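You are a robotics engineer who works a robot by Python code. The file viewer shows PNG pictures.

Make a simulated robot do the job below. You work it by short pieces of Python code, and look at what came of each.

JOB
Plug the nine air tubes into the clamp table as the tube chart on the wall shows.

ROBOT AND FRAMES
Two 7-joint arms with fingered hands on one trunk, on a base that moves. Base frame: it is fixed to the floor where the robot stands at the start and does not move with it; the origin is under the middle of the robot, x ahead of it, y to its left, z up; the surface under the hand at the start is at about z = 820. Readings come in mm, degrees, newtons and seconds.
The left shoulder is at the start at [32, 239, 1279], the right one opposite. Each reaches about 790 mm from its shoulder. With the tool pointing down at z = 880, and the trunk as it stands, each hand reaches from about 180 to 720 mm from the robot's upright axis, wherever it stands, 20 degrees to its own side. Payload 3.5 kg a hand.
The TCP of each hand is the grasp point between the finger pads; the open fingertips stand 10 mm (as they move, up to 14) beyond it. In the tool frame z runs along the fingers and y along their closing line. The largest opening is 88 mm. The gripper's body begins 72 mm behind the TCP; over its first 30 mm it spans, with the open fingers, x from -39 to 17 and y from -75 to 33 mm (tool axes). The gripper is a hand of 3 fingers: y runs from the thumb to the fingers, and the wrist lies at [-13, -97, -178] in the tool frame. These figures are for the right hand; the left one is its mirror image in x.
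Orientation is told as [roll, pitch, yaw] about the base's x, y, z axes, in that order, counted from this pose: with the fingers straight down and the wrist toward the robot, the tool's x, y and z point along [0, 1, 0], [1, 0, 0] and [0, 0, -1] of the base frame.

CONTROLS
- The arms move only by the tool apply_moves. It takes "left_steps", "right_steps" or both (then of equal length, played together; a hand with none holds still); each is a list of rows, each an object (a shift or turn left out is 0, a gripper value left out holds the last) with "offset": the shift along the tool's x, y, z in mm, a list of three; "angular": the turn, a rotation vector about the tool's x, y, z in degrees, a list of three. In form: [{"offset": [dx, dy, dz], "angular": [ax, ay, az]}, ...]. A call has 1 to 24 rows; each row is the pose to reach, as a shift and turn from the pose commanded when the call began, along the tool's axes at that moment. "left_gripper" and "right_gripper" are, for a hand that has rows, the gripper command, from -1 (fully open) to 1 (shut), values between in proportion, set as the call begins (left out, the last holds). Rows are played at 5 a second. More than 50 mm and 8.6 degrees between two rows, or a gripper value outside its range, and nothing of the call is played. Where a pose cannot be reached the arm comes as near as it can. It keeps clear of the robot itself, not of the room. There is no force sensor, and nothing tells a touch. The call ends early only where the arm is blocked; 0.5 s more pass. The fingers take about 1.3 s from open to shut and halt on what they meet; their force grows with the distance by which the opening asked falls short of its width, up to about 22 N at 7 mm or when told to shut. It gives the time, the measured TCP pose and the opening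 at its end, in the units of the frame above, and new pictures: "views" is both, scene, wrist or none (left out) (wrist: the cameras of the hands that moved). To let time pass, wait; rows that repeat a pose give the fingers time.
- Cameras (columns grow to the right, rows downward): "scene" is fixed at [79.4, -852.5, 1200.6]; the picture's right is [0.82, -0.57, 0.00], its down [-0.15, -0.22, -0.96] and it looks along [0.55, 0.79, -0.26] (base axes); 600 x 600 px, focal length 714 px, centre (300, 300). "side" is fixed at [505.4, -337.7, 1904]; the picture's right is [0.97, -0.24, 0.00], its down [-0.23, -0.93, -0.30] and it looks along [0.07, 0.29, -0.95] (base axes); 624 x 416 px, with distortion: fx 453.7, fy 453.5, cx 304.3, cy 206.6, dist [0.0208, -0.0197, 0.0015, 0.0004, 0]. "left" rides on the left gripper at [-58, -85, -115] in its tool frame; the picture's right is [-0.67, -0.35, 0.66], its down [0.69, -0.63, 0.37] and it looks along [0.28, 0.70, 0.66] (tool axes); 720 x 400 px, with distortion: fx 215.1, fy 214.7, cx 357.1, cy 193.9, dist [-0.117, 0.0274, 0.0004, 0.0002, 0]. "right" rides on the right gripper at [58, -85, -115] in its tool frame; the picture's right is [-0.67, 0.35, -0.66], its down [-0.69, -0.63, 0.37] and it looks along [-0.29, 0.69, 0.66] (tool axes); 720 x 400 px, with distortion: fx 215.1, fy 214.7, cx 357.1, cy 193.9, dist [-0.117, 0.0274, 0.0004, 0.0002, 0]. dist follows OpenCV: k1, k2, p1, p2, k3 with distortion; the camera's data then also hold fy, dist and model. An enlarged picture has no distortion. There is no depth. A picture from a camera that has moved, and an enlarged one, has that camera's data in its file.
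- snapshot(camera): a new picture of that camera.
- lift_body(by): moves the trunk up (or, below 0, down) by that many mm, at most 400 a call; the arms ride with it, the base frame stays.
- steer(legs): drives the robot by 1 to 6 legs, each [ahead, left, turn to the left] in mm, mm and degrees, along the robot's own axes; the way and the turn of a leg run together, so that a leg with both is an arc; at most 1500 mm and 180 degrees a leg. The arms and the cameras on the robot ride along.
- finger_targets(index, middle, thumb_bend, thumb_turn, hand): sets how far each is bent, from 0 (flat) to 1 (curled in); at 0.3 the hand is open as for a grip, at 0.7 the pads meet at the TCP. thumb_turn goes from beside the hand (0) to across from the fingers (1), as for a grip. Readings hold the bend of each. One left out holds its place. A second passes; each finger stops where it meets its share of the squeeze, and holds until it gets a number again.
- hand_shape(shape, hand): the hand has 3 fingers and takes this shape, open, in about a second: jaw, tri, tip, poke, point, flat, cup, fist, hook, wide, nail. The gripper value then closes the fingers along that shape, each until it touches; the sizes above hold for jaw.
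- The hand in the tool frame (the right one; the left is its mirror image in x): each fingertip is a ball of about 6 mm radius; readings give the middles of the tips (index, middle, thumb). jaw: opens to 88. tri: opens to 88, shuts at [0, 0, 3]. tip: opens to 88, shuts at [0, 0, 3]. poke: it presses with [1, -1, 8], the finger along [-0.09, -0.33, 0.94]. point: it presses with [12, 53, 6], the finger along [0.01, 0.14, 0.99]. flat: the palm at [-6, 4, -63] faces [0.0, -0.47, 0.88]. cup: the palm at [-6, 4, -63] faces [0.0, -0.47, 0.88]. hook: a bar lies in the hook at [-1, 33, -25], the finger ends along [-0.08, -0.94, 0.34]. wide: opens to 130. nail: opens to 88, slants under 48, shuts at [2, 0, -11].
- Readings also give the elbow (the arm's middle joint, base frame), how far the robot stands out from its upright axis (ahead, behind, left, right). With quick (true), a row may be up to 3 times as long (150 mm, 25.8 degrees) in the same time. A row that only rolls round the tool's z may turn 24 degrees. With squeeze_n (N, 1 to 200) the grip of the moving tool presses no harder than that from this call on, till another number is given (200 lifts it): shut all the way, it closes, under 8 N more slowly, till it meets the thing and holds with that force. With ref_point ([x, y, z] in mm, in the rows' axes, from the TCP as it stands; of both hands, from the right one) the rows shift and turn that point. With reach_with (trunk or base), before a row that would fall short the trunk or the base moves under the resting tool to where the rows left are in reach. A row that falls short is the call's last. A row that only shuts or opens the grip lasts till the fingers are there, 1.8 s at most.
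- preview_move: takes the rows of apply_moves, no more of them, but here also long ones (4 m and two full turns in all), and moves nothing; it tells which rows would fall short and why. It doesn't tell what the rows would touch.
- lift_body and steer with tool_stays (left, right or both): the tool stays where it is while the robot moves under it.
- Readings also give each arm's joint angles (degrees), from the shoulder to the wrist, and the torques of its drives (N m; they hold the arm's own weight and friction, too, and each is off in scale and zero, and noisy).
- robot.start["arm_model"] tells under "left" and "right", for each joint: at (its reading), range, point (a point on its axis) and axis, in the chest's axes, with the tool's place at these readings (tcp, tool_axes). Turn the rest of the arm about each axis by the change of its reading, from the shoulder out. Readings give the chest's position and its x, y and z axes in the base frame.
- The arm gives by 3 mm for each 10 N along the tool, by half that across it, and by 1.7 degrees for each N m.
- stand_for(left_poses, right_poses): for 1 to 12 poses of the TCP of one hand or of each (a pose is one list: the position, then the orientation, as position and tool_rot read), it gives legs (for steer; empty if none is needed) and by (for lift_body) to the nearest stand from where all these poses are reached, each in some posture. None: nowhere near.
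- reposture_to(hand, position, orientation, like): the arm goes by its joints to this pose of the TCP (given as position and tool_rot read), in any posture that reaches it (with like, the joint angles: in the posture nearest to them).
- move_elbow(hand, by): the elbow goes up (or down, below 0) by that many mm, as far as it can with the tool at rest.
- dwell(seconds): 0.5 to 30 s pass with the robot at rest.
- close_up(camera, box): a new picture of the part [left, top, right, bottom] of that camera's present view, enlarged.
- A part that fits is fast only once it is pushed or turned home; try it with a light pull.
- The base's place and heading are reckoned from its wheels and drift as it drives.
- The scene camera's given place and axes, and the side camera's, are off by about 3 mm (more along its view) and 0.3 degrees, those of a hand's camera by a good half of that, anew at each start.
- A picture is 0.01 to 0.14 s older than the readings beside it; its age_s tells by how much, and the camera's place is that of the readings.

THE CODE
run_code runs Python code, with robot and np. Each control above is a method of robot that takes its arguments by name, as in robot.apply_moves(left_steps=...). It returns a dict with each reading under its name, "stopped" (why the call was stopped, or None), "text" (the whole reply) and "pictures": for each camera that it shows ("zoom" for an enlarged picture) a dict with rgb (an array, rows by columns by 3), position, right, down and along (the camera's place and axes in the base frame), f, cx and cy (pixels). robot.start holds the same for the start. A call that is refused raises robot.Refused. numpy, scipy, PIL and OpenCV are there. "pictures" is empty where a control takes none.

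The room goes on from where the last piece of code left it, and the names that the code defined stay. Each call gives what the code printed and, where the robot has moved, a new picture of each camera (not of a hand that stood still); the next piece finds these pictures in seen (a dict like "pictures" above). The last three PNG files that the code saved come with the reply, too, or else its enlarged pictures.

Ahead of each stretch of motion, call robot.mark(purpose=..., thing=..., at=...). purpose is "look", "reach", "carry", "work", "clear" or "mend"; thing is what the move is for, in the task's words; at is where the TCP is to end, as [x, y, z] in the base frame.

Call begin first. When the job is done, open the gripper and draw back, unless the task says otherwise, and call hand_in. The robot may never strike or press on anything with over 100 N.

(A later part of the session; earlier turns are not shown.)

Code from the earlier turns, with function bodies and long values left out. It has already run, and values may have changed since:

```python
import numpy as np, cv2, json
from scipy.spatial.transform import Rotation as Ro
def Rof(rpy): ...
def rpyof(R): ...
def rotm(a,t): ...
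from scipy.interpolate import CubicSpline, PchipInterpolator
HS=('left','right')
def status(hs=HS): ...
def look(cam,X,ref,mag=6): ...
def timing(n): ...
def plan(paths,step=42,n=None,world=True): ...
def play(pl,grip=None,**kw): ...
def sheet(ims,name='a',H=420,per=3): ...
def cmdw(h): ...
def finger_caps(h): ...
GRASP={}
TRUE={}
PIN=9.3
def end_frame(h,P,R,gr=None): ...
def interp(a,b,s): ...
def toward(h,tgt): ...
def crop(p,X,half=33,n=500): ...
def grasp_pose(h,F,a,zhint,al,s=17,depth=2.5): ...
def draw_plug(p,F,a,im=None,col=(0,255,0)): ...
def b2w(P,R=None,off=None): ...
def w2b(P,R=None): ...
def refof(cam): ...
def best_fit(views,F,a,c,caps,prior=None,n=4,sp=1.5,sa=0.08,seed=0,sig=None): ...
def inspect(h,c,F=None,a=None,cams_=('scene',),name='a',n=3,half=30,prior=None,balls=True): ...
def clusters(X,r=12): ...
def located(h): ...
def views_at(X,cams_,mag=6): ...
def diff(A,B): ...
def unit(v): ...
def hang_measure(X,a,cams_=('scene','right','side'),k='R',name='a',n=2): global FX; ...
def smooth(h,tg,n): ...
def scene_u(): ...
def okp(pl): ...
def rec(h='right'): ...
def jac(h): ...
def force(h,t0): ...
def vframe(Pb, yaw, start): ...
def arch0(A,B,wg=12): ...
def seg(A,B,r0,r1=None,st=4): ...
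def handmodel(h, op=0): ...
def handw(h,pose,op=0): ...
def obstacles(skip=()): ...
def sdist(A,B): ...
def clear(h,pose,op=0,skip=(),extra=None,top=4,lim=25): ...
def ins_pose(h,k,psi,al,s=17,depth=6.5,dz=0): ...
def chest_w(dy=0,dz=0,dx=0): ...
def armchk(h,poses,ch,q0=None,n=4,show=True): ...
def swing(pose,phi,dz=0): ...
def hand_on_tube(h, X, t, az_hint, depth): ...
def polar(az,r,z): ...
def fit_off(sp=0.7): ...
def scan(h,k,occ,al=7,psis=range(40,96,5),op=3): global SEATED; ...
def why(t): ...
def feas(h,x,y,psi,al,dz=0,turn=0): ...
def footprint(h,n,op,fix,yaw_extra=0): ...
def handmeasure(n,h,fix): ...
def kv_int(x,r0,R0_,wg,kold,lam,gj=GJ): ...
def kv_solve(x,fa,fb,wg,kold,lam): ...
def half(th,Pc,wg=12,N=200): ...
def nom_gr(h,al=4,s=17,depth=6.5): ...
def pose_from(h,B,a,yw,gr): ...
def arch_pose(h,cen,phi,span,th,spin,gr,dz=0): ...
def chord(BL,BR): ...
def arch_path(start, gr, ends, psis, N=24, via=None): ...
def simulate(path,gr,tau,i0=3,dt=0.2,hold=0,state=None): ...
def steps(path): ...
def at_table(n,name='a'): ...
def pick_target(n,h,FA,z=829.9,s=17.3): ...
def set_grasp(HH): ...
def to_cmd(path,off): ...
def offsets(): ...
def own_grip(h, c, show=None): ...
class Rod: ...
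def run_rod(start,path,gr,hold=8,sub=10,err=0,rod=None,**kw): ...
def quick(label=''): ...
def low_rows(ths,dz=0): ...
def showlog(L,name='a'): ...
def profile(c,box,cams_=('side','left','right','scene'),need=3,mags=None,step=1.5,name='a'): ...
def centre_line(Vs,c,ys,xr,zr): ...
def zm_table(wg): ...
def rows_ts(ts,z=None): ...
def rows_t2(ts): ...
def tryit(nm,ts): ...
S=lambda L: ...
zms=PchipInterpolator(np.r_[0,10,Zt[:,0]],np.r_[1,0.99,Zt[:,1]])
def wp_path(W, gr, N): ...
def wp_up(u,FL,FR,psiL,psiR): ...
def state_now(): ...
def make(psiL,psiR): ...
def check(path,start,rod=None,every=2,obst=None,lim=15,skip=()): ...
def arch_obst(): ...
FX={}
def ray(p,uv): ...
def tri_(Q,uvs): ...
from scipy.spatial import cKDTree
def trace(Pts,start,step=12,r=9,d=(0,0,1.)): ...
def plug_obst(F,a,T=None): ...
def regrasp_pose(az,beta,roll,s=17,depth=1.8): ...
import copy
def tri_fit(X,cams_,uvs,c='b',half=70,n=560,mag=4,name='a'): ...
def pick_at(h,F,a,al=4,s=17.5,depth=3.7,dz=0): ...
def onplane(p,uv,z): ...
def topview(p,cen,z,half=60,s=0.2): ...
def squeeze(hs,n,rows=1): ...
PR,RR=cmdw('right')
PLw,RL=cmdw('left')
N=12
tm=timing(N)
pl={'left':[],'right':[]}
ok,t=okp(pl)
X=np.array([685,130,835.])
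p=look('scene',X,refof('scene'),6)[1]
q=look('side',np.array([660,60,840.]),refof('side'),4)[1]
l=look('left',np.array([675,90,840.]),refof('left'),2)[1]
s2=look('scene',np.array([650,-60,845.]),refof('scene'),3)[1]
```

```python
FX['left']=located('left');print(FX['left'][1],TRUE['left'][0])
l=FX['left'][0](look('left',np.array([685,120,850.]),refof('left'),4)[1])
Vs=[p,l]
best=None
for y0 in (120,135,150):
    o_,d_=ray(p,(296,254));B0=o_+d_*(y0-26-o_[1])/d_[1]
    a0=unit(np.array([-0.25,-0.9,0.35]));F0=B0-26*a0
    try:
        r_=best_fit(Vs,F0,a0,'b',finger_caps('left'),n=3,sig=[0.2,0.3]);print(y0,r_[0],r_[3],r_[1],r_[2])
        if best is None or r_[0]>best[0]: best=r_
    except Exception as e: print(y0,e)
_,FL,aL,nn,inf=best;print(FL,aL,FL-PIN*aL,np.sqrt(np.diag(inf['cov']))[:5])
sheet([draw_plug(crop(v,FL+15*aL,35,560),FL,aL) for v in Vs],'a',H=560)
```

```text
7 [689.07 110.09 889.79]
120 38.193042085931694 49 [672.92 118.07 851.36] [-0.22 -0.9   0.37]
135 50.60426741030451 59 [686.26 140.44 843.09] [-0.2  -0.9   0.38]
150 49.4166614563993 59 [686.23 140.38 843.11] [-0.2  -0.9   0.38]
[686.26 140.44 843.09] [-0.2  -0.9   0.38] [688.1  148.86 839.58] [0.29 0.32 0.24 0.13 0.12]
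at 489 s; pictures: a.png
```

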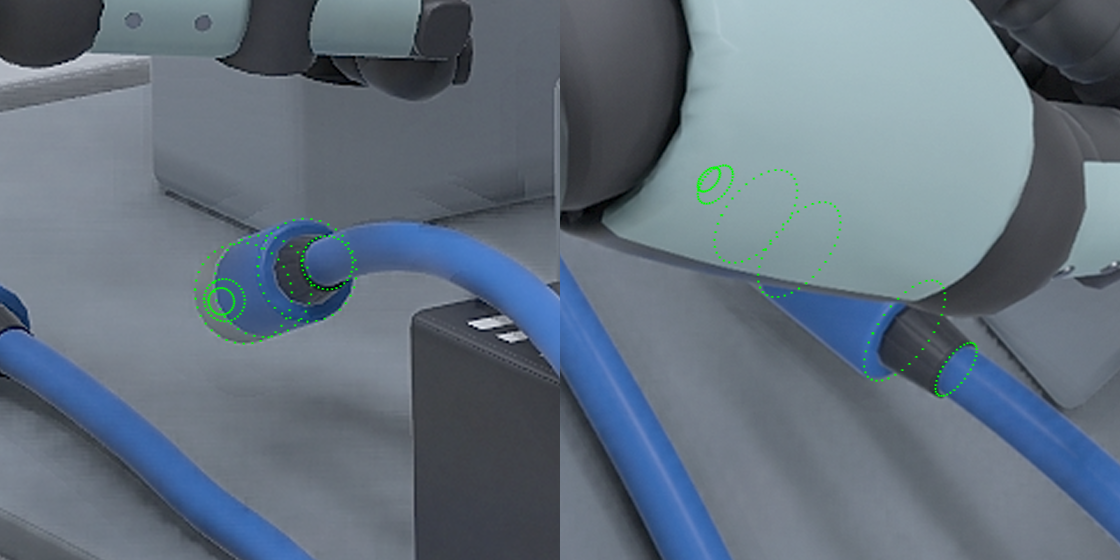

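```python
TG=grasp_pose('left',FL,aL,np.array([0,0,-1.]),6,s=17,depth=1.8);Hv=(TG[0]-24*TG[1][:,2],TG[1]);print(Hv[0],rpyof(Hv[1]))
mid=interp(TRUE['left'],Hv,0.5);mid=(mid[0]+[0,4,10],mid[1])
way=[toward('left',w) for w in [mid,Hv]];pl=plan({'left':way},step=40);ok,t=okp(pl);print(len(pl['left']),t)
EX={'blue':plug_obst(FL,aL)}
for q in pl['left'][::3]+[w2b(*TG)]: print(b2w(*q)[0].round(0),clear('left',b2w(*q),op=6,top=3,extra=EX))
if ok:
    robot.mark(purpose='mend',thing='regrip the left plug of the blue tube',at=[float(v) for v in w2b(*TG)[0]])
    play(pl,grip={'left':0.45},squeeze_n=6);status(['left'])
    FX['left']=located('left');print(FX['left'][1],TRUE['left'][0]-Hv[0])
    Vs=views_at(FL+17*aL,['scene','left'])
    sc_,FL,aL,nn,inf=best_fit(Vs,FL,aL,'b',finger_caps('left'),n=3,sig=[0.2,0.3]);print(sc_,nn,FL,aL,inf['off'].ravel())
    sheet([draw_plug(crop(v,FL+15*aL,35,560),FL,aL) for v in Vs],'a',H=560)
```

```text
[684.73 132.01 874.28] [-16.16   0.   -12.32]
15 every row is in reach
[690. 112. 890.] [(16.2, 'thumb', 'blue'), (21.8, 'middle', 'clamp2')]
[689. 119. 892.] [(19.0, 'thumb', 'blue'), (22.9, 'middle', 'clamp2')]
[688. 125. 892.] [(20.6, 'thumb', 'blue'), (23.4, 'middle', 'clamp2')]
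[687. 128. 888.] [(21.2, 'thumb', 'blue'), (22.1, 'middle', 'clamp2')]
[686. 131. 879.] [(16.6, 'thumb', 'blue'), (17.8, 'middle', 'clamp2'), (21.7, 'index', 'clamp2')]
[683. 125. 851.] [(2.6, 'middle', 'blue'), (5.5, 'middle', 'clamp2'), (9.9, 'index', 'clamp2')]
t 495.3 stopped None base [159.7, -41.2, -0.0] chest [156.8, -42.2, 1211.4]
  left [684.0, 132.8, 873.8] [-16.4, 0.1, -12.3] open 21.0 q [74.9, 61.7, -96.8, 98.9, 54.3, -28.2, 83.5] elbow [436.2, 394.7, 1198.3] cmd [684.44 132.71 874.61] [-16.35   0.11 -12.28]
11 [0.69 1.18 0.44]
67.52184351126245 76 [686.99 140.37 842.63] [-0.2  -0.9   0.38] [-0.03 -0.02  0.04 -0.03]
at 495 s; pictures: scene, left, side, a.png
```

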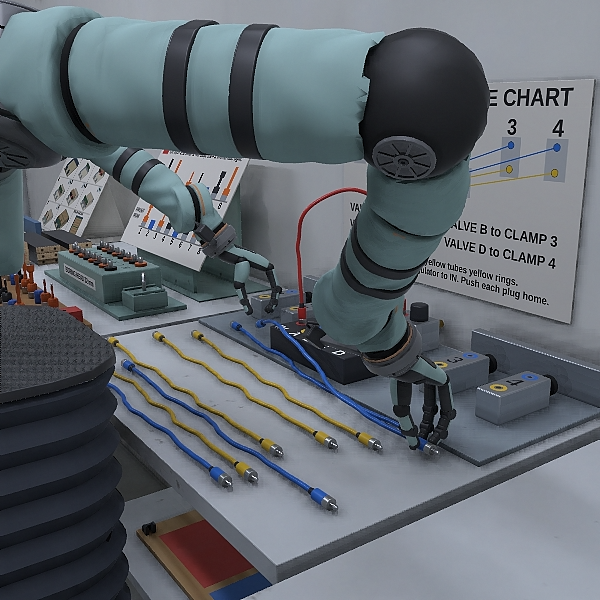

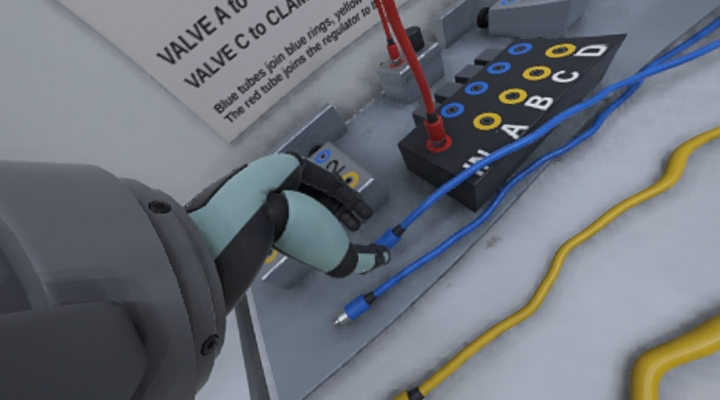

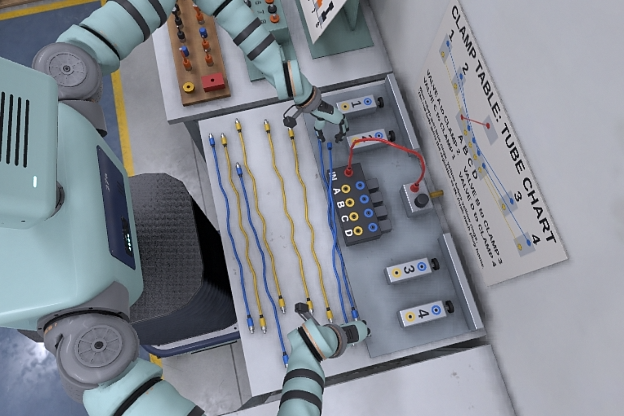

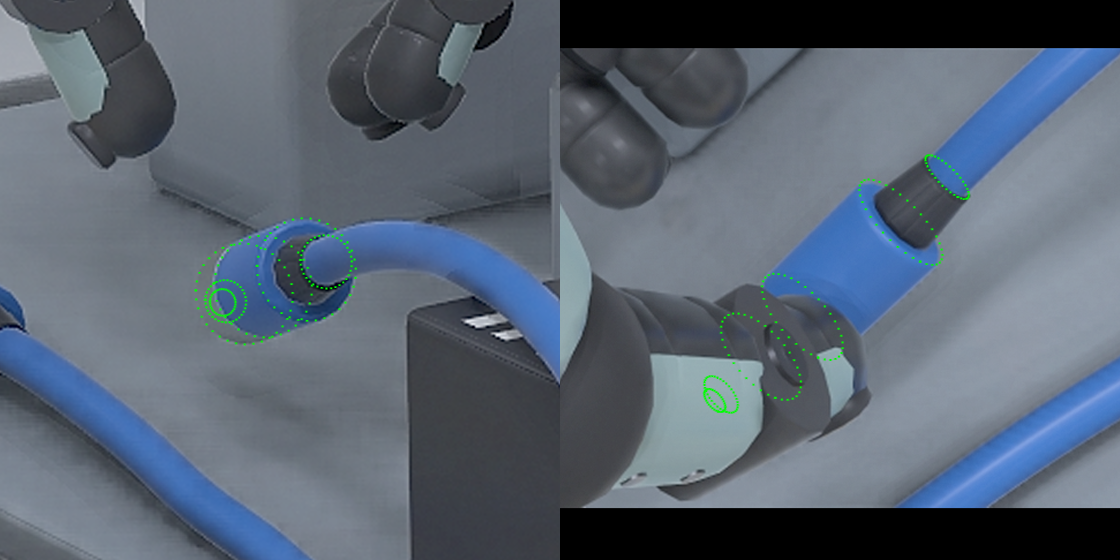

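```python
TG=grasp_pose('left',FL,aL,np.array([0,0,-1.]),6,s=17,depth=1.5)
seq=[(TG[0]-d*TG[1][:,2],TG[1]) for d in (16,6,0)]
play({'left':[w2b(*toward('left',w)) for w in seq]})
squeeze(['left'],6);squeeze(['left'],18,2)
F,a=inspect('left','b',FL,aL,name='a',n=2)
F,a=inspect('right','b',name='b',n=2)
```

```text
squeeze 6 left open 6.7 tips [[-4.9, 9.6, 4.1], [8.8, 10.5, 3.9], [-0.3, -11.1, 3.3]] pos [683.7, 125.3, 850.2] [('left_bend', [0.66, 0.66, 0.67, 1.0])] time_s: 497.4
 squeeze 18 left open 5.7 tips [[-3.7, 8.9, 2.6], [10.0, 9.6, 3.2], [-0.3, -9.6, 3.1]] pos [683.6, 125.2, 850.3] [('left_bend', [0.67, 0.67, 0.68, 1.0])] time_s: 498.3
  pnp left 10 d [-0.24  1.43  0.4  -0.02  0.07 -0.08] rms 0.36
  left score 53/62 {'left': 28, 'scene': 34} off [ 0.01  0.02  0.02 -0.02] sd [0.23 0.19 0.21 0.18 0.13]
    F [686.95 141.67 845.23] a [-0.09 -0.92  0.37] | s at TCP 16.9 yz [ 0.75 -1.37] alpha 5.4 side 6.9
  pnp right 4 d [-0.1   0.88 -0.07 -0.03 -0.02  0.04] rms 0.32
  right score 42/47 {'right': 22, 'scene': 25} off [-0.01 -0.    0.02 -0.  ] sd [0.22 0.36 0.23 0.48 0.5 ]
    F [ 610.97 -347.7   832.38] a [-0.01  1.    0.01] | s at TCP 18.8 yz [-0.57  6.27] alpha 4.5 side -0.4
at 499 s; pictures: scene, left, side, a.png, b.png
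```

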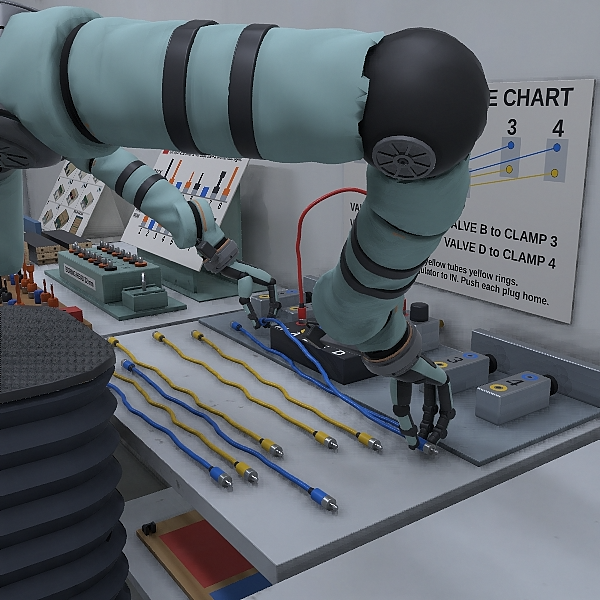

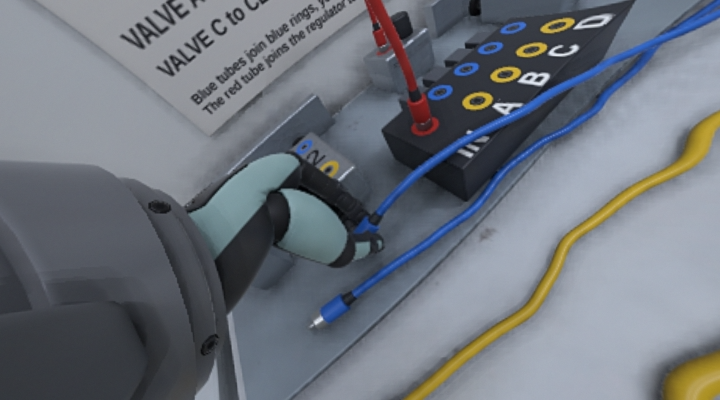

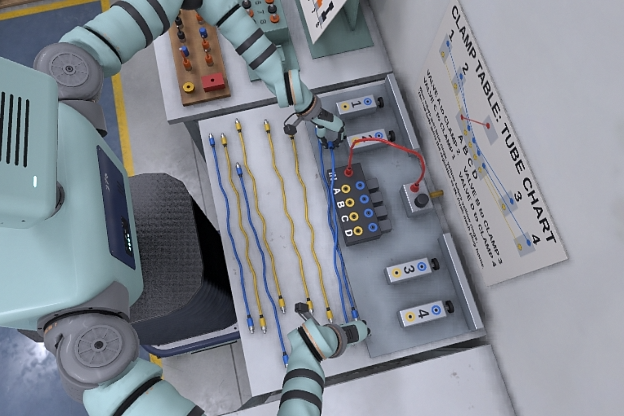

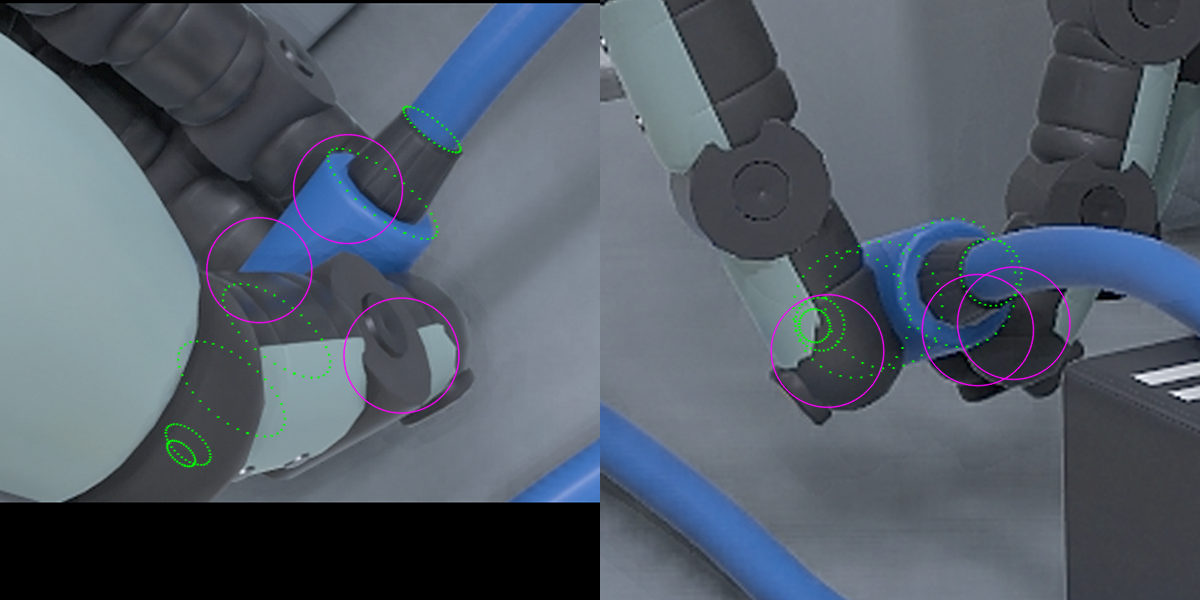

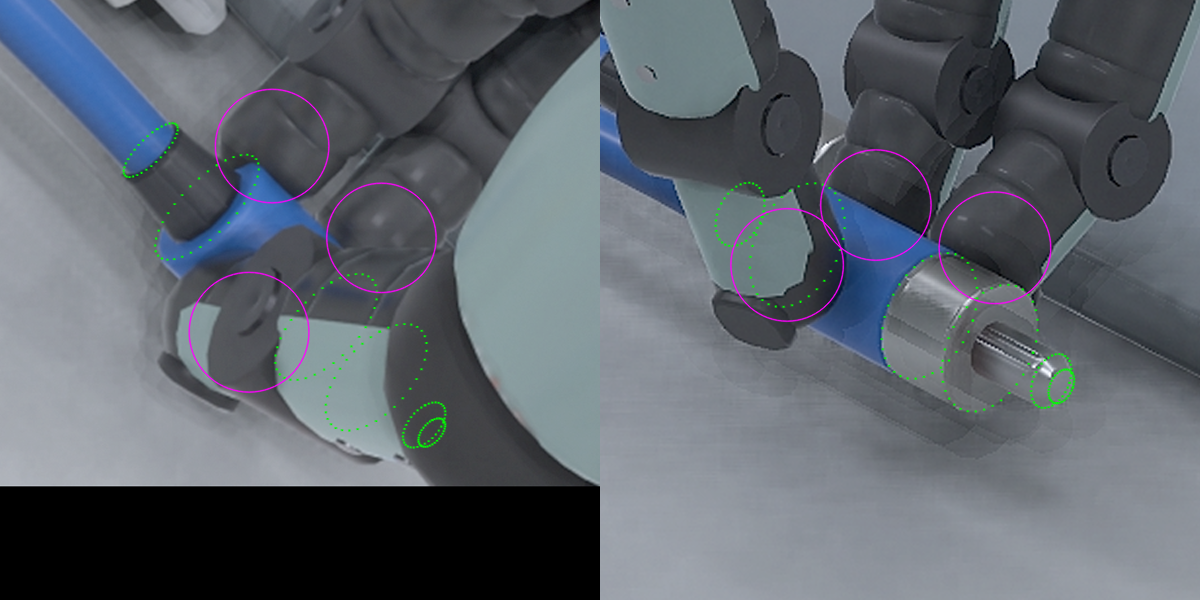

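```python
gr={h:GRASP[h] for h in HS};off=offsets();start={h:TRUE[h] for h in HS}
BLK=np.array([[x,y,861.5] for x in np.arange(661,700,4.) for y in np.arange(-127,51,4.)]+[[661,y,z] for y in np.arange(-127,51,4.) for z in np.arange(829,861,4.)])
def new_rod(start,gr,obst=None,seed=0,lift=0):
    fa,fb=[end_frame(h,*start[h],gr[h]) for h in HS];t=unit(fb[0]-fa[0]);m=0.5*(fa[0]+fb[0])+[0,0,lift]
    def al(R): 
        ax=np.cross(R[:,2],t);s_=np.linalg.norm(ax);return rotm(ax,np.arcsin(s_))@R if s_>1e-9 else R
    Ra=al(fa[1]);f0=((m-218*t,Ra),(m+218*t,al(fb[1])));rod=Rod(*f0,tau=0.2,wg=32,obst=obst,seed=seed)
    for k in range(1,61): u=min(1,k/40);rod.step(interp(f0[0],fa,u),interp(f0[1],fb,u),0.05)
    return rod
def mom(o,i):
    l,r=o[i]['mL']/0.41,o[i]['mR']/0.41;return 'L al%+5.1f tw%+5.1f sd%+5.1f | R al%+5.1f tw%+5.1f sd%+5.1f'%(-l[1],l[0],l[2],r[1],r[0],r[2])
def hstate(h,pose):
    B=pose[0]+pose[1]@(gr[h][0]+34*gr[h][1]);a=pose[1]@gr[h][1];return B,a
rod0=new_rod(start,gr,BLK,lift=30);print(rod0.P[::2].round(0).tolist());print(rod0.mL/0.41,rod0.mR/0.41)
for h in HS: print(hstate(h,start[h]))
print([ (t,round(436*float(zms(t)))) for t in (10,20,30,40,50,60,70,80,90)])
```

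```text
[[684.0, 110.0, 858.0], [678.0, 76.0, 868.0], [671.0, 40.0, 872.0], [664.0, 5.0, 871.0], [652.0, -29.0, 866.0], [641.0, -63.0, 859.0], [642.0, -100.0, 851.0], [630.0, -134.0, 843.0], [620.0, -168.0, 838.0], [623.0, -206.0, 834.0], [613.0, -241.0, 833.0], [610.0, -277.0, 833.0], [611.0, -314.0, 833.0]]
[16.64 -3.61  0.34] [-1.28 -0.09 -1.99]
(array([683.82, 110.28, 857.9 ]), array([-0.09, -0.92,  0.37]))
(array([ 610.78, -313.7 ,  832.84]), array([-0.01,  1.  ,  0.01]))
[(10, 432), (20, 420), (30, 404), (40, 382), (50, 355), (60, 323), (70, 287), (80, 249), (90, 207)]
at 499 s; pictures: none, as the robot has not moved
```

```python
def gpath(W,N,start=None,blend=4,w0=0.5):
    # W rows: u, BL xyz, BR xyz, thL, thR, spinL, spinR
    W=np.array(W,float);f=PchipInterpolator(W[:,0],W[:,1:],axis=0);w=np.ones(N);w[0]=w0;w[-1]=0.45;w[-2]=0.8
    def at(u):
        v=f(min(u,1));c_,ph_,sp_=chord(v[:3],v[3:6]);return {h:arch_pose(h,c_,ph_,sp_,v[6+i],v[8+i],gr[h],v[2]-v[5]) for i,h in enumerate(HS)}
    out={h:[] for h in HS};p0=at(0)
    for i,u in enumerate(np.cumsum(w)/w.sum()):
        p=at(u)
        for h in HS:
            P,R=p[h]
            if start is not None and i<blend:
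                k=1-(i+1)/(blend+1);B=hstate(h,p[h])[0]+k*(hstate(h,start[h])[0]-hstate(h,p0[h])[0])
                R=Ro.from_rotvec(k*Ro.from_matrix(start[h][1]@p0[h][1].T).as_rotvec()).as_matrix()@R;P=B-R@(gr[h][0]+34*gr[h][1])
            out[h].append((P,R))
    return out
def gup(u,FL,FR,psiL,psiR):
    BL=np.array(FL,float)+[0,0,34];BR=np.array(FR,float)+[0,0,34];ph_=chord(BL,BR)[1];return [u,*BL,*BR,90,90,psiL-ph_,psiR+ph_]
def sim(path,start,rod,every=2,ob=None,lim=12,skip=()):
    o=run_rod(start,path,gr,hold=3,rod=rod);N=len(path['left']);T=cKDTree(arch_obst())
    for i in list(range(every-1,N,every))+[N+2]:
        j=min(i,N-1);P=o[i]['P'];print(i,mom(o,i),'zmid %.0f'%P[12,2],'gap %.0f'%(T.query(np.vstack([P,0.5*(P[1:]+P[:-1])]))[0].min()-6),clear('left',path['left'][j],top=1,lim=lim,skip=skip),clear('right',path['right'][j],top=1,lim=lim,skip=skip))
    return o
BL0,aL0=hstate('left',start['left']);BR0,aR0=hstate('right',start['right'])
Wa=[[0,*BL0,*BR0,22,0,0,0],
    [0.25,680,108,862,612,-306,836,26,8,0,0],
    [0.5,672,103,868,616,-298,845,33,20,0,0],
    [0.75,662,100,872,620,-284,857,41,35,0,0],
    [1,650,100,878,622,-258,872,50,49,0,0]]
pa=gpath(Wa,12,start);print(steps(pa))
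rod=copy.deepcopy(rod0);o=sim(pa,start,rod,every=1)
```

```text
{'left': (np.float64(4.8), np.float64(3.4)), 'right': (np.float64(10.3), np.float64(5.8))}
0 L al-11.1 tw +0.3 sd +0.4 | R al -4.0 tw -0.1 sd -0.6 zmid 849 gap 41 [(7.7, 'middle', 'clamp2')] [(7.1, 'index', 'table')]
1 L al -6.6 tw +0.7 sd +2.0 | R al -8.1 tw -0.3 sd -2.5 zmid 842 gap 41 [(8.9, 'middle', 'clamp2')] [(7.6, 'index', 'table')]
2 L al -7.4 tw +0.8 sd +2.5 | R al -9.7 tw -0.4 sd -3.4 zmid 835 gap 41 [(10.6, 'middle', 'clamp2')] [(7.9, 'middle', 'table')]
3 L al -7.3 tw +1.1 sd +3.6 | R al-10.9 tw -0.5 sd -4.8 zmid 833 gap 43 [] [(8.7, 'middle', 'table')]
4 L al -7.4 tw +1.4 sd +4.8 | R al-11.5 tw -0.5 sd -5.8 zmid 833 gap 45 [] [(10.5, 'middle', 'table')]
5 L al -6.6 tw +1.9 sd +6.5 | R al-11.1 tw -0.1 sd -6.8 zmid 838 gap 47 [] []
6 L al -4.8 tw +2.2 sd +8.0 | R al -9.5 tw +0.6 sd -8.3 zmid 851 gap 51 [] []
7 L al -2.5 tw +2.2 sd +8.5 | R al -6.5 tw +1.2 sd -8.7 zmid 875 gap 55 [] []
8 L al -1.0 tw +1.6 sd +7.3 | R al -3.5 tw +1.3 sd -7.6 zmid 906 gap 58 [] []
9 L al -0.2 tw +1.0 sd +5.5 | R al -1.7 tw +1.0 sd -5.8 zmid 938 gap 62 [] []
10 L al -0.2 tw +0.6 sd +3.9 | R al -0.9 tw +0.6 sd -4.1 zmid 962 gap 63 [] []
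11 L al -0.3 tw +0.4 sd +2.7 | R al -0.6 tw +0.4 sd -2.8 zmid 975 gap 63 [] []
14 L al -0.6 tw +0.2 sd +0.9 | R al -0.3 tw +0.1 sd -1.0 zmid 983 gap 57 [] []
at 499 s; pictures: none, as the robot has not moved
```

```python
Wa=[[0,*BL0,*BR0,22,0,0,0],
    [0.22,683,110,864,622,-317,872,18,0,0,0],
    [0.42,679,110,866,660,-317,880,16,0,0,0],
    [0.58,676,108,864,668,-314,864,21,12,0,0],
    [0.78,672,102,864,668,-302,858,31,28,0,0],
    [1,662,96,872,662,-272,868,46,46,0,0]]
pa=gpath(Wa,16,start);print(steps(pa))
rod=copy.deepcopy(rod0);o=sim(pa,start,rod,every=1)
print(o[7]['P'][::2].round(0).tolist())
```

```text
{'left': (np.float64(4.5), np.float64(4.6)), 'right': (np.float64(16.6), np.float64(6.5))}
0 L al-13.4 tw +0.3 sd -0.3 | R al -3.0 tw -0.0 sd +0.5 zmid 852 gap 40 [(8.0, 'middle', 'clamp2')] []
1 L al-11.1 tw +0.3 sd -0.2 | R al -4.6 tw -0.1 sd -0.1 zmid 854 gap 40 [(9.4, 'middle', 'clamp2')] []
2 L al-10.9 tw +0.4 sd -0.4 | R al -5.2 tw -0.2 sd -0.6 zmid 856 gap 39 [(11.0, 'middle', 'clamp2')] []
3 L al-11.3 tw +0.4 sd -0.6 | R al -5.6 tw -0.2 sd -1.3 zmid 856 gap 39 [] []
4 L al-12.1 tw +0.2 sd -1.0 | R al -6.4 tw -0.3 sd -2.3 zmid 855 gap 39 [] []
5 L al-12.3 tw -0.8 sd -3.5 | R al -6.2 tw -0.2 sd -3.1 zmid 854 gap 39 [] []
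6 L al-12.1 tw -0.9 sd -2.9 | R al -6.0 tw -0.3 sd -3.1 zmid 854 gap 40 [] []
7 L al-11.3 tw +0.4 sd +3.5 | R al -8.3 tw -0.6 sd -2.9 zmid 852 gap 41 [] []
8 L al -8.0 tw +0.4 sd +4.3 | R al-10.1 tw -0.7 sd -3.6 zmid 847 gap 42 [] []
9 L al -8.3 tw +0.8 sd +5.3 | R al-10.5 tw -0.4 sd -4.7 zmid 843 gap 43 [] []
10 L al -7.9 tw +1.3 sd +6.8 | R al-10.2 tw +0.1 sd -6.3 zmid 843 gap 44 [] []
11 L al -6.4 tw +1.7 sd +8.2 | R al -8.6 tw +0.8 sd -7.9 zmid 851 gap 45 [] []
12 L al -4.0 tw +1.9 sd +8.8 | R al -5.9 tw +1.4 sd -8.6 zmid 871 gap 46 [] []
13 L al -1.6 tw +1.7 sd +7.9 | R al -2.9 tw +1.6 sd -7.9 zmid 903 gap 48 [] []
14 L al -0.6 tw +1.1 sd +6.0 | R al -1.3 tw +1.1 sd -6.1 zmid 934 gap 50 [] []
15 L al -0.4 tw +0.6 sd +4.2 | R al -0.7 tw +0.6 sd -4.3 zmid 955 gap 50 [] []
18 L al -0.4 tw +0.2 sd +1.6 | R al -0.3 tw +0.1 sd -1.7 zmid 970 gap 44 [] []
[[677.0, 109.0, 865.0], [674.0, 74.0, 873.0], [668.0, 38.0, 875.0], [662.0, 2.0, 872.0], [651.0, -32.0, 865.0], [644.0, -66.0, 857.0], [652.0, -102.0, 852.0], [648.0, -139.0, 849.0], [648.0, -175.0, 851.0], [663.0, -209.0, 858.0], [661.0, -245.0, 866.0], [664.0, -281.0, 872.0], [666.0, -317.0, 874.0]]
at 499 s; pictures: none, as the robot has not moved
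```

```python
FX['left']=located('left');FX['right']=located('right')
Vs=[look('scene',np.array([650,-80,850.]),refof('scene'),2.2)[1],FX['left'][0](look('left',np.array([660,0,860.]),refof('left'),1.6)[1]),look('side',np.array([650,-90,850.]),refof('side'),2.3)[1]]
CL=centre_line(Vs,'b',np.arange(90,-200,-20.),(620,690),(838,885));print(CL.round(1).tolist())
sheet([v['rgb'] for v in Vs],'a',H=520,per=2)
```

```text
[[680.6, 90.0, 865.7, 3.6], [676.7, 70.0, 869.5, 3.6], [671.0, 50.0, 871.6, 3.6], [665.0, 30.0, 871.7, 3.6], [655.9, 10.0, 872.2, 3.7], [648.1, -10.0, 873.7, 3.8], [647.2, -30.0, 868.2, 3.8], [643.8, -50.0, 863.9, 3.7], [642.5, -70.0, 856.9, 3.7], [639.9, -90.0, 852.7, 3.7], [634.7, -110.0, 848.9, 3.6], [628.1, -130.0, 844.4, 3.9], [621.7, -150.0, 840.9, 4.2]]
at 499 s; pictures: a.png
```

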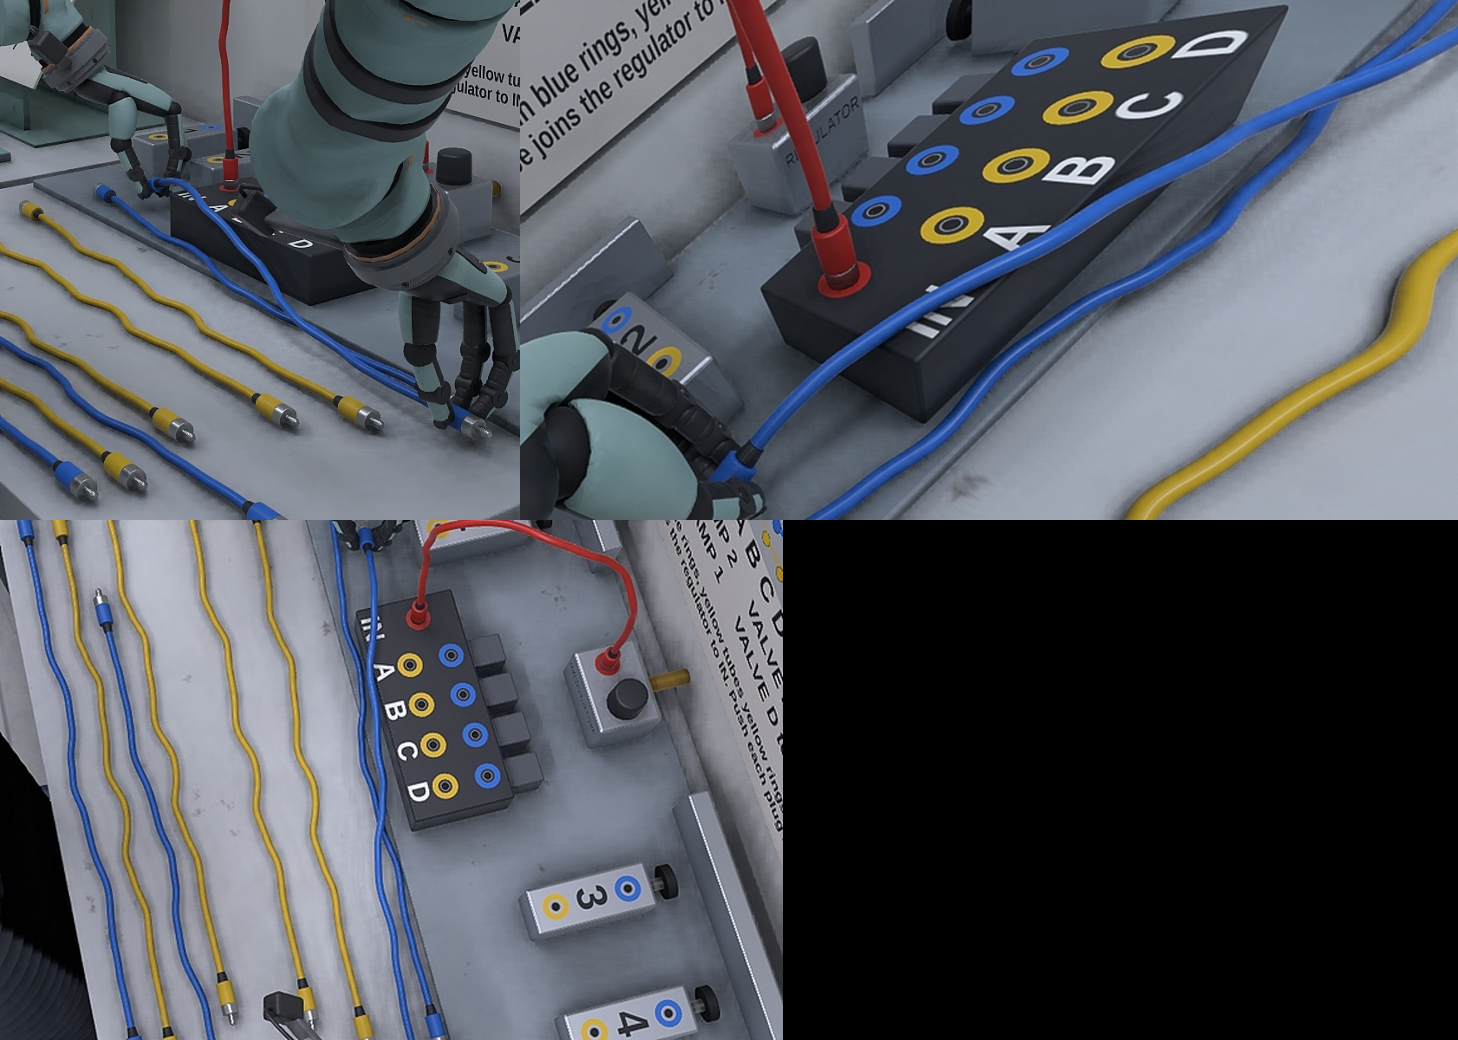

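```python
# reference: the proven formation on the flat table
ts=[(0,0),(7,0.5),(14,1.5),(21,4),(25.5,5),(28,6),(30,8.5),(31.5,13),(32.5,20),(34,29),(36.5,40),(41,53),(46,68)]
ref={h:[arch_pose(h,np.array([505,-90,max(826+0.35*t+1.5,824.8+43*np.sin(np.radians(t)))]),0,436-dl,t,0,gr[h]) for t,dl in ts] for h in HS}
s0={h:ref[h][0] for h in HS};o=sim({h:ref[h][1:] for h in HS},s0,new_rod(s0,gr),every=1,lim=0)
print()
Wa=[[0,*BL0,*BR0,22,0,0,0],
    [0.25,683,108,870,618,-308,915,18,-8,0,0],
    [0.45,678,108,872,668,-310,922,16,-8,0,0],
    [0.65,674,107,866,670,-313,868,21,13,0,0],
    [0.82,672,101,864,670,-301,858,31,29,0,0],
    [1,662,96,872,662,-272,868,46,46,0,0]]
pa=gpath(Wa,18,start);print(steps(pa))
rod=copy.deepcopy(rod0);o=sim(pa,start,rod,every=1)
```

```text
0 L al -7.4 tw +0.9 sd +0.1 | R al -7.4 tw -0.1 sd +0.0 zmid 824 gap 207 [(-5.0, 'middle', 'table')] []
1 L al -8.1 tw +1.0 sd +0.1 | R al -8.2 tw -0.1 sd -0.0 zmid 833 gap 204 [(-2.7, 'middle', 'table')] []
2 L al -7.4 tw +0.9 sd -0.0 | R al -7.5 tw -0.1 sd -0.1 zmid 845 gap 201 [(-0.4, 'middle', 'table')] []
3 L al -8.6 tw +1.1 sd +0.1 | R al -8.6 tw -0.1 sd -0.0 zmid 856 gap 199 [] []
4 L al -8.7 tw +1.1 sd +0.1 | R al -8.7 tw -0.1 sd -0.0 zmid 862 gap 198 [] []
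5 L al -6.5 tw +0.8 sd +0.0 | R al -6.6 tw -0.1 sd -0.0 zmid 870 gap 197 [] []
6 L al -3.8 tw +0.4 sd -0.1 | R al -3.8 tw -0.0 sd -0.0 zmid 883 gap 196 [] []
7 L al -1.4 tw +0.2 sd -0.1 | R al -1.5 tw -0.0 sd +0.0 zmid 898 gap 195 [] []
8 L al -0.4 tw +0.0 sd -0.2 | R al -0.4 tw -0.0 sd +0.0 zmid 914 gap 194 [] []
9 L al +0.2 tw -0.0 sd -0.2 | R al +0.2 tw -0.0 sd +0.0 zmid 929 gap 194 [] []
10 L al -0.3 tw +0.0 sd -0.1 | R al -0.3 tw -0.0 sd +0.0 zmid 945 gap 194 [] []
11 L al -0.2 tw +0.0 sd -0.1 | R al -0.2 tw -0.0 sd +0.0 zmid 959 gap 194 [] []
14 L al -0.4 tw +0.0 sd -0.1 | R al -0.3 tw -0.0 sd -0.0 zmid 959 gap 194 [] []

{'left': (np.float64(4.5), np.float64(4.9)), 'right': (np.float64(27.4), np.float64(8.1))}
0 L al -9.5 tw +0.3 sd +0.8 | R al -5.5 tw -0.1 sd -1.2 zmid 849 gap 40 [(8.2, 'middle', 'clamp2')] []
1 L al -9.6 tw +0.2 sd +0.9 | R al -7.7 tw -0.3 sd -1.7 zmid 848 gap 39 [(10.1, 'middle', 'clamp2')] []
2 L al-10.3 tw +0.2 sd +0.4 | R al -7.6 tw -0.4 sd -1.5 zmid 850 gap 39 [(11.9, 'middle', 'clamp2')] []
3 L al-10.7 tw +0.3 sd -0.0 | R al -7.5 tw -0.4 sd -1.5 zmid 853 gap 39 [] []
4 L al-11.7 tw +0.3 sd -0.4 | R al -7.6 tw -0.5 sd -1.8 zmid 854 gap 39 [] []
5 L al-13.4 tw +0.2 sd -0.2 | R al -8.1 tw -0.3 sd -1.9 zmid 854 gap 38 [] []
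6 L al-11.6 tw -1.3 sd -5.0 | R al -7.7 tw +0.1 sd -3.5 zmid 855 gap 37 [] []
7 L al-12.0 tw -1.6 sd -5.6 | R al -6.9 tw -0.1 sd -3.7 zmid 858 gap 38 [] []
8 L al-13.4 tw -0.3 sd +0.8 | R al -8.1 tw -0.6 sd -2.8 zmid 855 gap 39 [] []
9 L al-12.5 tw -0.4 sd +1.5 | R al -9.2 tw -0.5 sd -3.4 zmid 848 gap 41 [] []
10 L al-10.8 tw -0.1 sd +2.9 | R al -9.8 tw -0.5 sd -3.5 zmid 844 gap 43 [] []
11 L al -8.8 tw +0.6 sd +4.7 | R al-10.6 tw -0.5 sd -3.9 zmid 842 gap 44 [] []
12 L al -8.8 tw +1.3 sd +6.5 | R al-10.8 tw +0.1 sd -5.8 zmid 839 gap 44 [] []
13 L al -7.6 tw +1.9 sd +8.3 | R al -9.6 tw +0.8 sd -7.7 zmid 844 gap 44 [] []
14 L al -5.2 tw +2.2 sd +9.2 | R al -7.0 tw +1.6 sd -8.8 zmid 861 gap 45 [] []
15 L al -2.4 tw +2.1 sd +8.8 | R al -3.7 tw +2.0 sd -8.6 zmid 891 gap 48 [] []
16 L al -0.8 tw +1.4 sd +6.8 | R al -1.6 tw +1.5 sd -6.8 zmid 925 gap 50 [] []
17 L al -0.5 tw +0.8 sd +4.8 | R al -0.8 tw +0.8 sd -4.9 zmid 950 gap 51 [] []
20 L al -0.4 tw +0.2 sd +1.8 | R al -0.3 tw +0.1 sd -1.9 zmid 970 gap 44 [] []
at 499 s; pictures: none, as the robot has not moved
```

```python
def onchord(BL,BRxy,zR,dl):
    # right boot on the line to BRxy so that the 3D chord is 436-dl
    BL=np.array(BL,float);d=np.array([*BRxy,0])-BL*[1,1,0];d=unit(d);h_=np.sqrt((436-dl)**2-(BL[2]-zR)**2);return np.r_[(BL+d*h_)[:2],zR]
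rows=[(0,BL0,BR0,22,0)]
for u,BL,zR,dl,tl,tr in ((0.14,[668,113,860],836,4.5,21,9),(0.28,[650,116,856],843,4.5,22,19),(0.4,[642,117,854],847,5,25.5,25),(0.5,[640,117,853],849,6.5,28,28),(0.6,[640,116,853],850,9,30,30),(0.7,[640,113,854],851,14,31.5,31.5),(0.8,[640,108,855],853,24,33,33),(0.9,[640,102,858],857,42,37,37),(1,[638,98,866],866,70,46,46)):
    rows.append((u,np.array(BL,float),onchord(BL,(612,-314),zR,dl),tl,tr))
Wa=[[u,*a_,*b_,tl,tr,0,0] for u,a_,b_,tl,tr in rows]
pa=gpath(Wa,16,start);print(steps(pa))
rod=copy.deepcopy(rod0);o=sim(pa,start,rod,every=1)
r2=new_rod(start,gr,BLK,seed=3,lift=30);o2=sim(pa,start,r2,every=2,lim=0)
```

```text
{'left': (np.float64(10.0), np.float64(4.7)), 'right': (np.float64(13.4), np.float64(5.0))}
0 L al-13.4 tw +0.3 sd -0.3 | R al -3.2 tw -0.1 sd +0.6 zmid 850 gap 43 [(11.3, 'middle', 'clamp2')] [(7.2, 'index', 'table')]
1 L al -9.4 tw +0.5 sd +0.3 | R al -5.8 tw -0.0 sd -0.1 zmid 847 gap 49 [] [(7.4, 'middle', 'table')]
2 L al -8.1 tw +0.8 sd +0.5 | R al -7.2 tw -0.1 sd -0.3 zmid 845 gap 55 [] [(7.8, 'middle', 'table')]
3 L al -7.5 tw +0.8 sd +0.2 | R al -8.0 tw -0.1 sd -0.5 zmid 846 gap 63 [(10.5, 'middle', 'plate')] [(9.6, 'middle', 'table')]
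4 L al -7.3 tw +0.8 sd -0.1 | R al -7.9 tw -0.1 sd -0.7 zmid 850 gap 68 [(8.4, 'middle', 'plate')] [(11.0, 'middle', 'table')]
5 L al -8.1 tw +1.0 sd +0.1 | R al -8.1 tw -0.2 sd -0.1 zmid 858 gap 70 [(6.5, 'middle', 'plate')] [(12.0, 'middle', 'table')]
6 L al -8.0 tw +1.0 sd +0.1 | R al -8.1 tw -0.1 sd -0.1 zmid 864 gap 71 [(4.9, 'middle', 'plate')] []
7 L al -7.8 tw +1.0 sd +0.1 | R al -7.8 tw -0.1 sd -0.0 zmid 869 gap 71 [(3.9, 'middle', 'plate')] []
8 L al -6.8 tw +0.9 sd +0.0 | R al -6.7 tw -0.1 sd -0.1 zmid 875 gap 70 [(3.5, 'middle', 'plate')] []
9 L al -5.2 tw +0.7 sd -0.0 | R al -5.2 tw -0.1 sd -0.1 zmid 882 gap 69 [(3.5, 'middle', 'plate')] []
10 L al -3.4 tw +0.5 sd -0.1 | R al -3.4 tw -0.1 sd -0.0 zmid 893 gap 67 [(4.0, 'middle', 'plate')] []
11 L al -1.4 tw +0.2 sd -0.1 | R al -1.4 tw -0.1 sd -0.0 zmid 907 gap 66 [(4.3, 'middle', 'plate')] []
12 L al -0.1 tw +0.1 sd -0.1 | R al -0.2 tw -0.0 sd +0.0 zmid 924 gap 65 [(5.1, 'middle', 'plate')] []
13 L al +0.5 tw -0.0 sd -0.1 | R al +0.5 tw -0.0 sd +0.0 zmid 943 gap 64 [(6.9, 'middle', 'plate')] []
14 L al +0.2 tw +0.0 sd -0.1 | R al +0.2 tw -0.0 sd +0.0 zmid 961 gap 65 [(10.0, 'middle', 'plate')] []
15 L al -0.0 tw +0.0 sd -0.1 | R al -0.1 tw -0.0 sd +0.0 zmid 971 gap 65 [] []
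18 L al -0.1 tw +0.1 sd -0.1 | R al -0.1 tw -0.0 sd +0.0 zmid 971 gap 65 [] []
1 L al -9.8 tw +0.6 sd +0.3 | R al -5.7 tw -0.1 sd +0.0 zmid 848 gap 46 [] []
3 L al -7.5 tw +0.8 sd +0.1 | R al -8.0 tw -0.1 sd -0.6 zmid 846 gap 60 [] []
5 L al -8.2 tw +1.0 sd +0.1 | R al -8.2 tw -0.2 sd -0.1 zmid 858 gap 68 [] []
7 L al -7.8 tw +1.0 sd +0.0 | R al -7.8 tw -0.2 sd -0.1 zmid 869 gap 68 [] []
9 L al -5.2 tw +0.7 sd -0.1 | R al -5.2 tw -0.1 sd -0.2 zmid 882 gap 66 [] []
11 L al -1.4 tw +0.2 sd -0.3 | R al -1.4 tw -0.0 sd -0.2 zmid 907 gap 63 [] []
13 L al +0.5 tw -0.0 sd -0.3 | R al +0.5 tw -0.0 sd -0.2 zmid 943 gap 61 [] []
15 L al -0.0 tw +0.0 sd -0.2 | R al -0.1 tw -0.0 sd -0.2 zmid 971 gap 62 [] []
18 L al -0.1 tw +0.0 sd -0.2 | R al -0.1 tw -0.0 sd -0.1 zmid 971 gap 62 [] []
at 499 s; pictures: none, as the robot has not moved
```

```python
Wa=[[u,*(a_+[0,0,9*min(1,u/0.3)]),*(b_+[0,0,9*min(1,u/0.3)]),tl,tr,0,0] for u,a_,b_,tl,tr in rows]
pa=gpath(Wa,16,start);pc=to_cmd(pa,off);ok,t=okp(pc);print(t)
ROD=copy.deepcopy(rod0);o=sim(pa,start,ROD,every=3)
if ok:
    robot.mark(purpose='carry',thing='raise the blue tube into an arch',at=[float(v) for v in pc['right'][-1][0]])
    play(pc);status()
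    for h in HS: inspect(h,'b',name='i_'+h,n=2)
```

```text
every row is in reach
2 L al -8.2 tw +0.8 sd +0.4 | R al -7.3 tw -0.0 sd -0.2 zmid 847 gap 53 [] []
5 L al -8.1 tw +1.0 sd +0.1 | R al -8.1 tw -0.2 sd -0.1 zmid 866 gap 67 [] []
8 L al -6.8 tw +0.9 sd +0.0 | R al -6.7 tw -0.1 sd -0.1 zmid 884 gap 67 [] []
11 L al -1.4 tw +0.2 sd -0.1 | R al -1.4 tw -0.1 sd -0.0 zmid 916 gap 65 [] []
14 L al +0.2 tw +0.0 sd -0.1 | R al +0.2 tw -0.0 sd +0.0 zmid 970 gap 64 [] []
18 L al -0.1 tw +0.1 sd -0.1 | R al -0.1 tw -0.0 sd +0.0 zmid 980 gap 64 [] []
t 503.3 stopped None base [159.8, -41.2, -0.0] chest [157.1, -42.9, 1208.2]
  left [636.4, 106.7, 862.8] [-40.2, -4.4, -8.4] open 0.1 q [49.8, 64.7, -76.8, 103.2, 30.3, -10.6, 96.2] elbow [381.3, 435.0, 1123.8] cmd [636.37 108.06 861.87] [-40.13  -4.74  -8.26]
  right [613.3, -283.5, 870.6] [41.1, 0.2, -4.0] open 5.4 q [44.2, 78.7, -76.0, 109.7, 8.5, -10.3, 127.1] elbow [327.8, -554.3, 1167.7] cmd [ 614.72 -282.84  868.85] [41.22  0.08 -3.89]
  pnp left 13 d [ 0.06  2.06 -0.03  0.    0.01 -0.04] rms 0.25
  left score 11/17 {'left': 10, 'scene': 7} off [ 0.    0.   -0.   -0.01] sd [0.34 0.32 0.26 0.62 0.92]
    F [626.35 115.25 852.64] a [ 0.44 -0.68  0.58] | s at TCP 12.0 yz [-5.9   2.89] alpha 1.1 side 35.7
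  pnp right 14 d [ 0.28  0.21  0.08  0.01 -0.06 -0.04] rms 0.36
  right score 32/34 {'right': 19, 'scene': 15} off [ 0.01  0.   -0.02 -0.01] sd [0.32 0.4  0.39 0.66 0.79]
    F [ 613.34 -292.94  852.15] a [-0.    0.71  0.71] | s at TCP 18.7 yz [-0.94  6.4 ] alpha 3.8 side -3.0
at 503 s; pictures: scene, right, left, side, i_left.png, i_right.png
```

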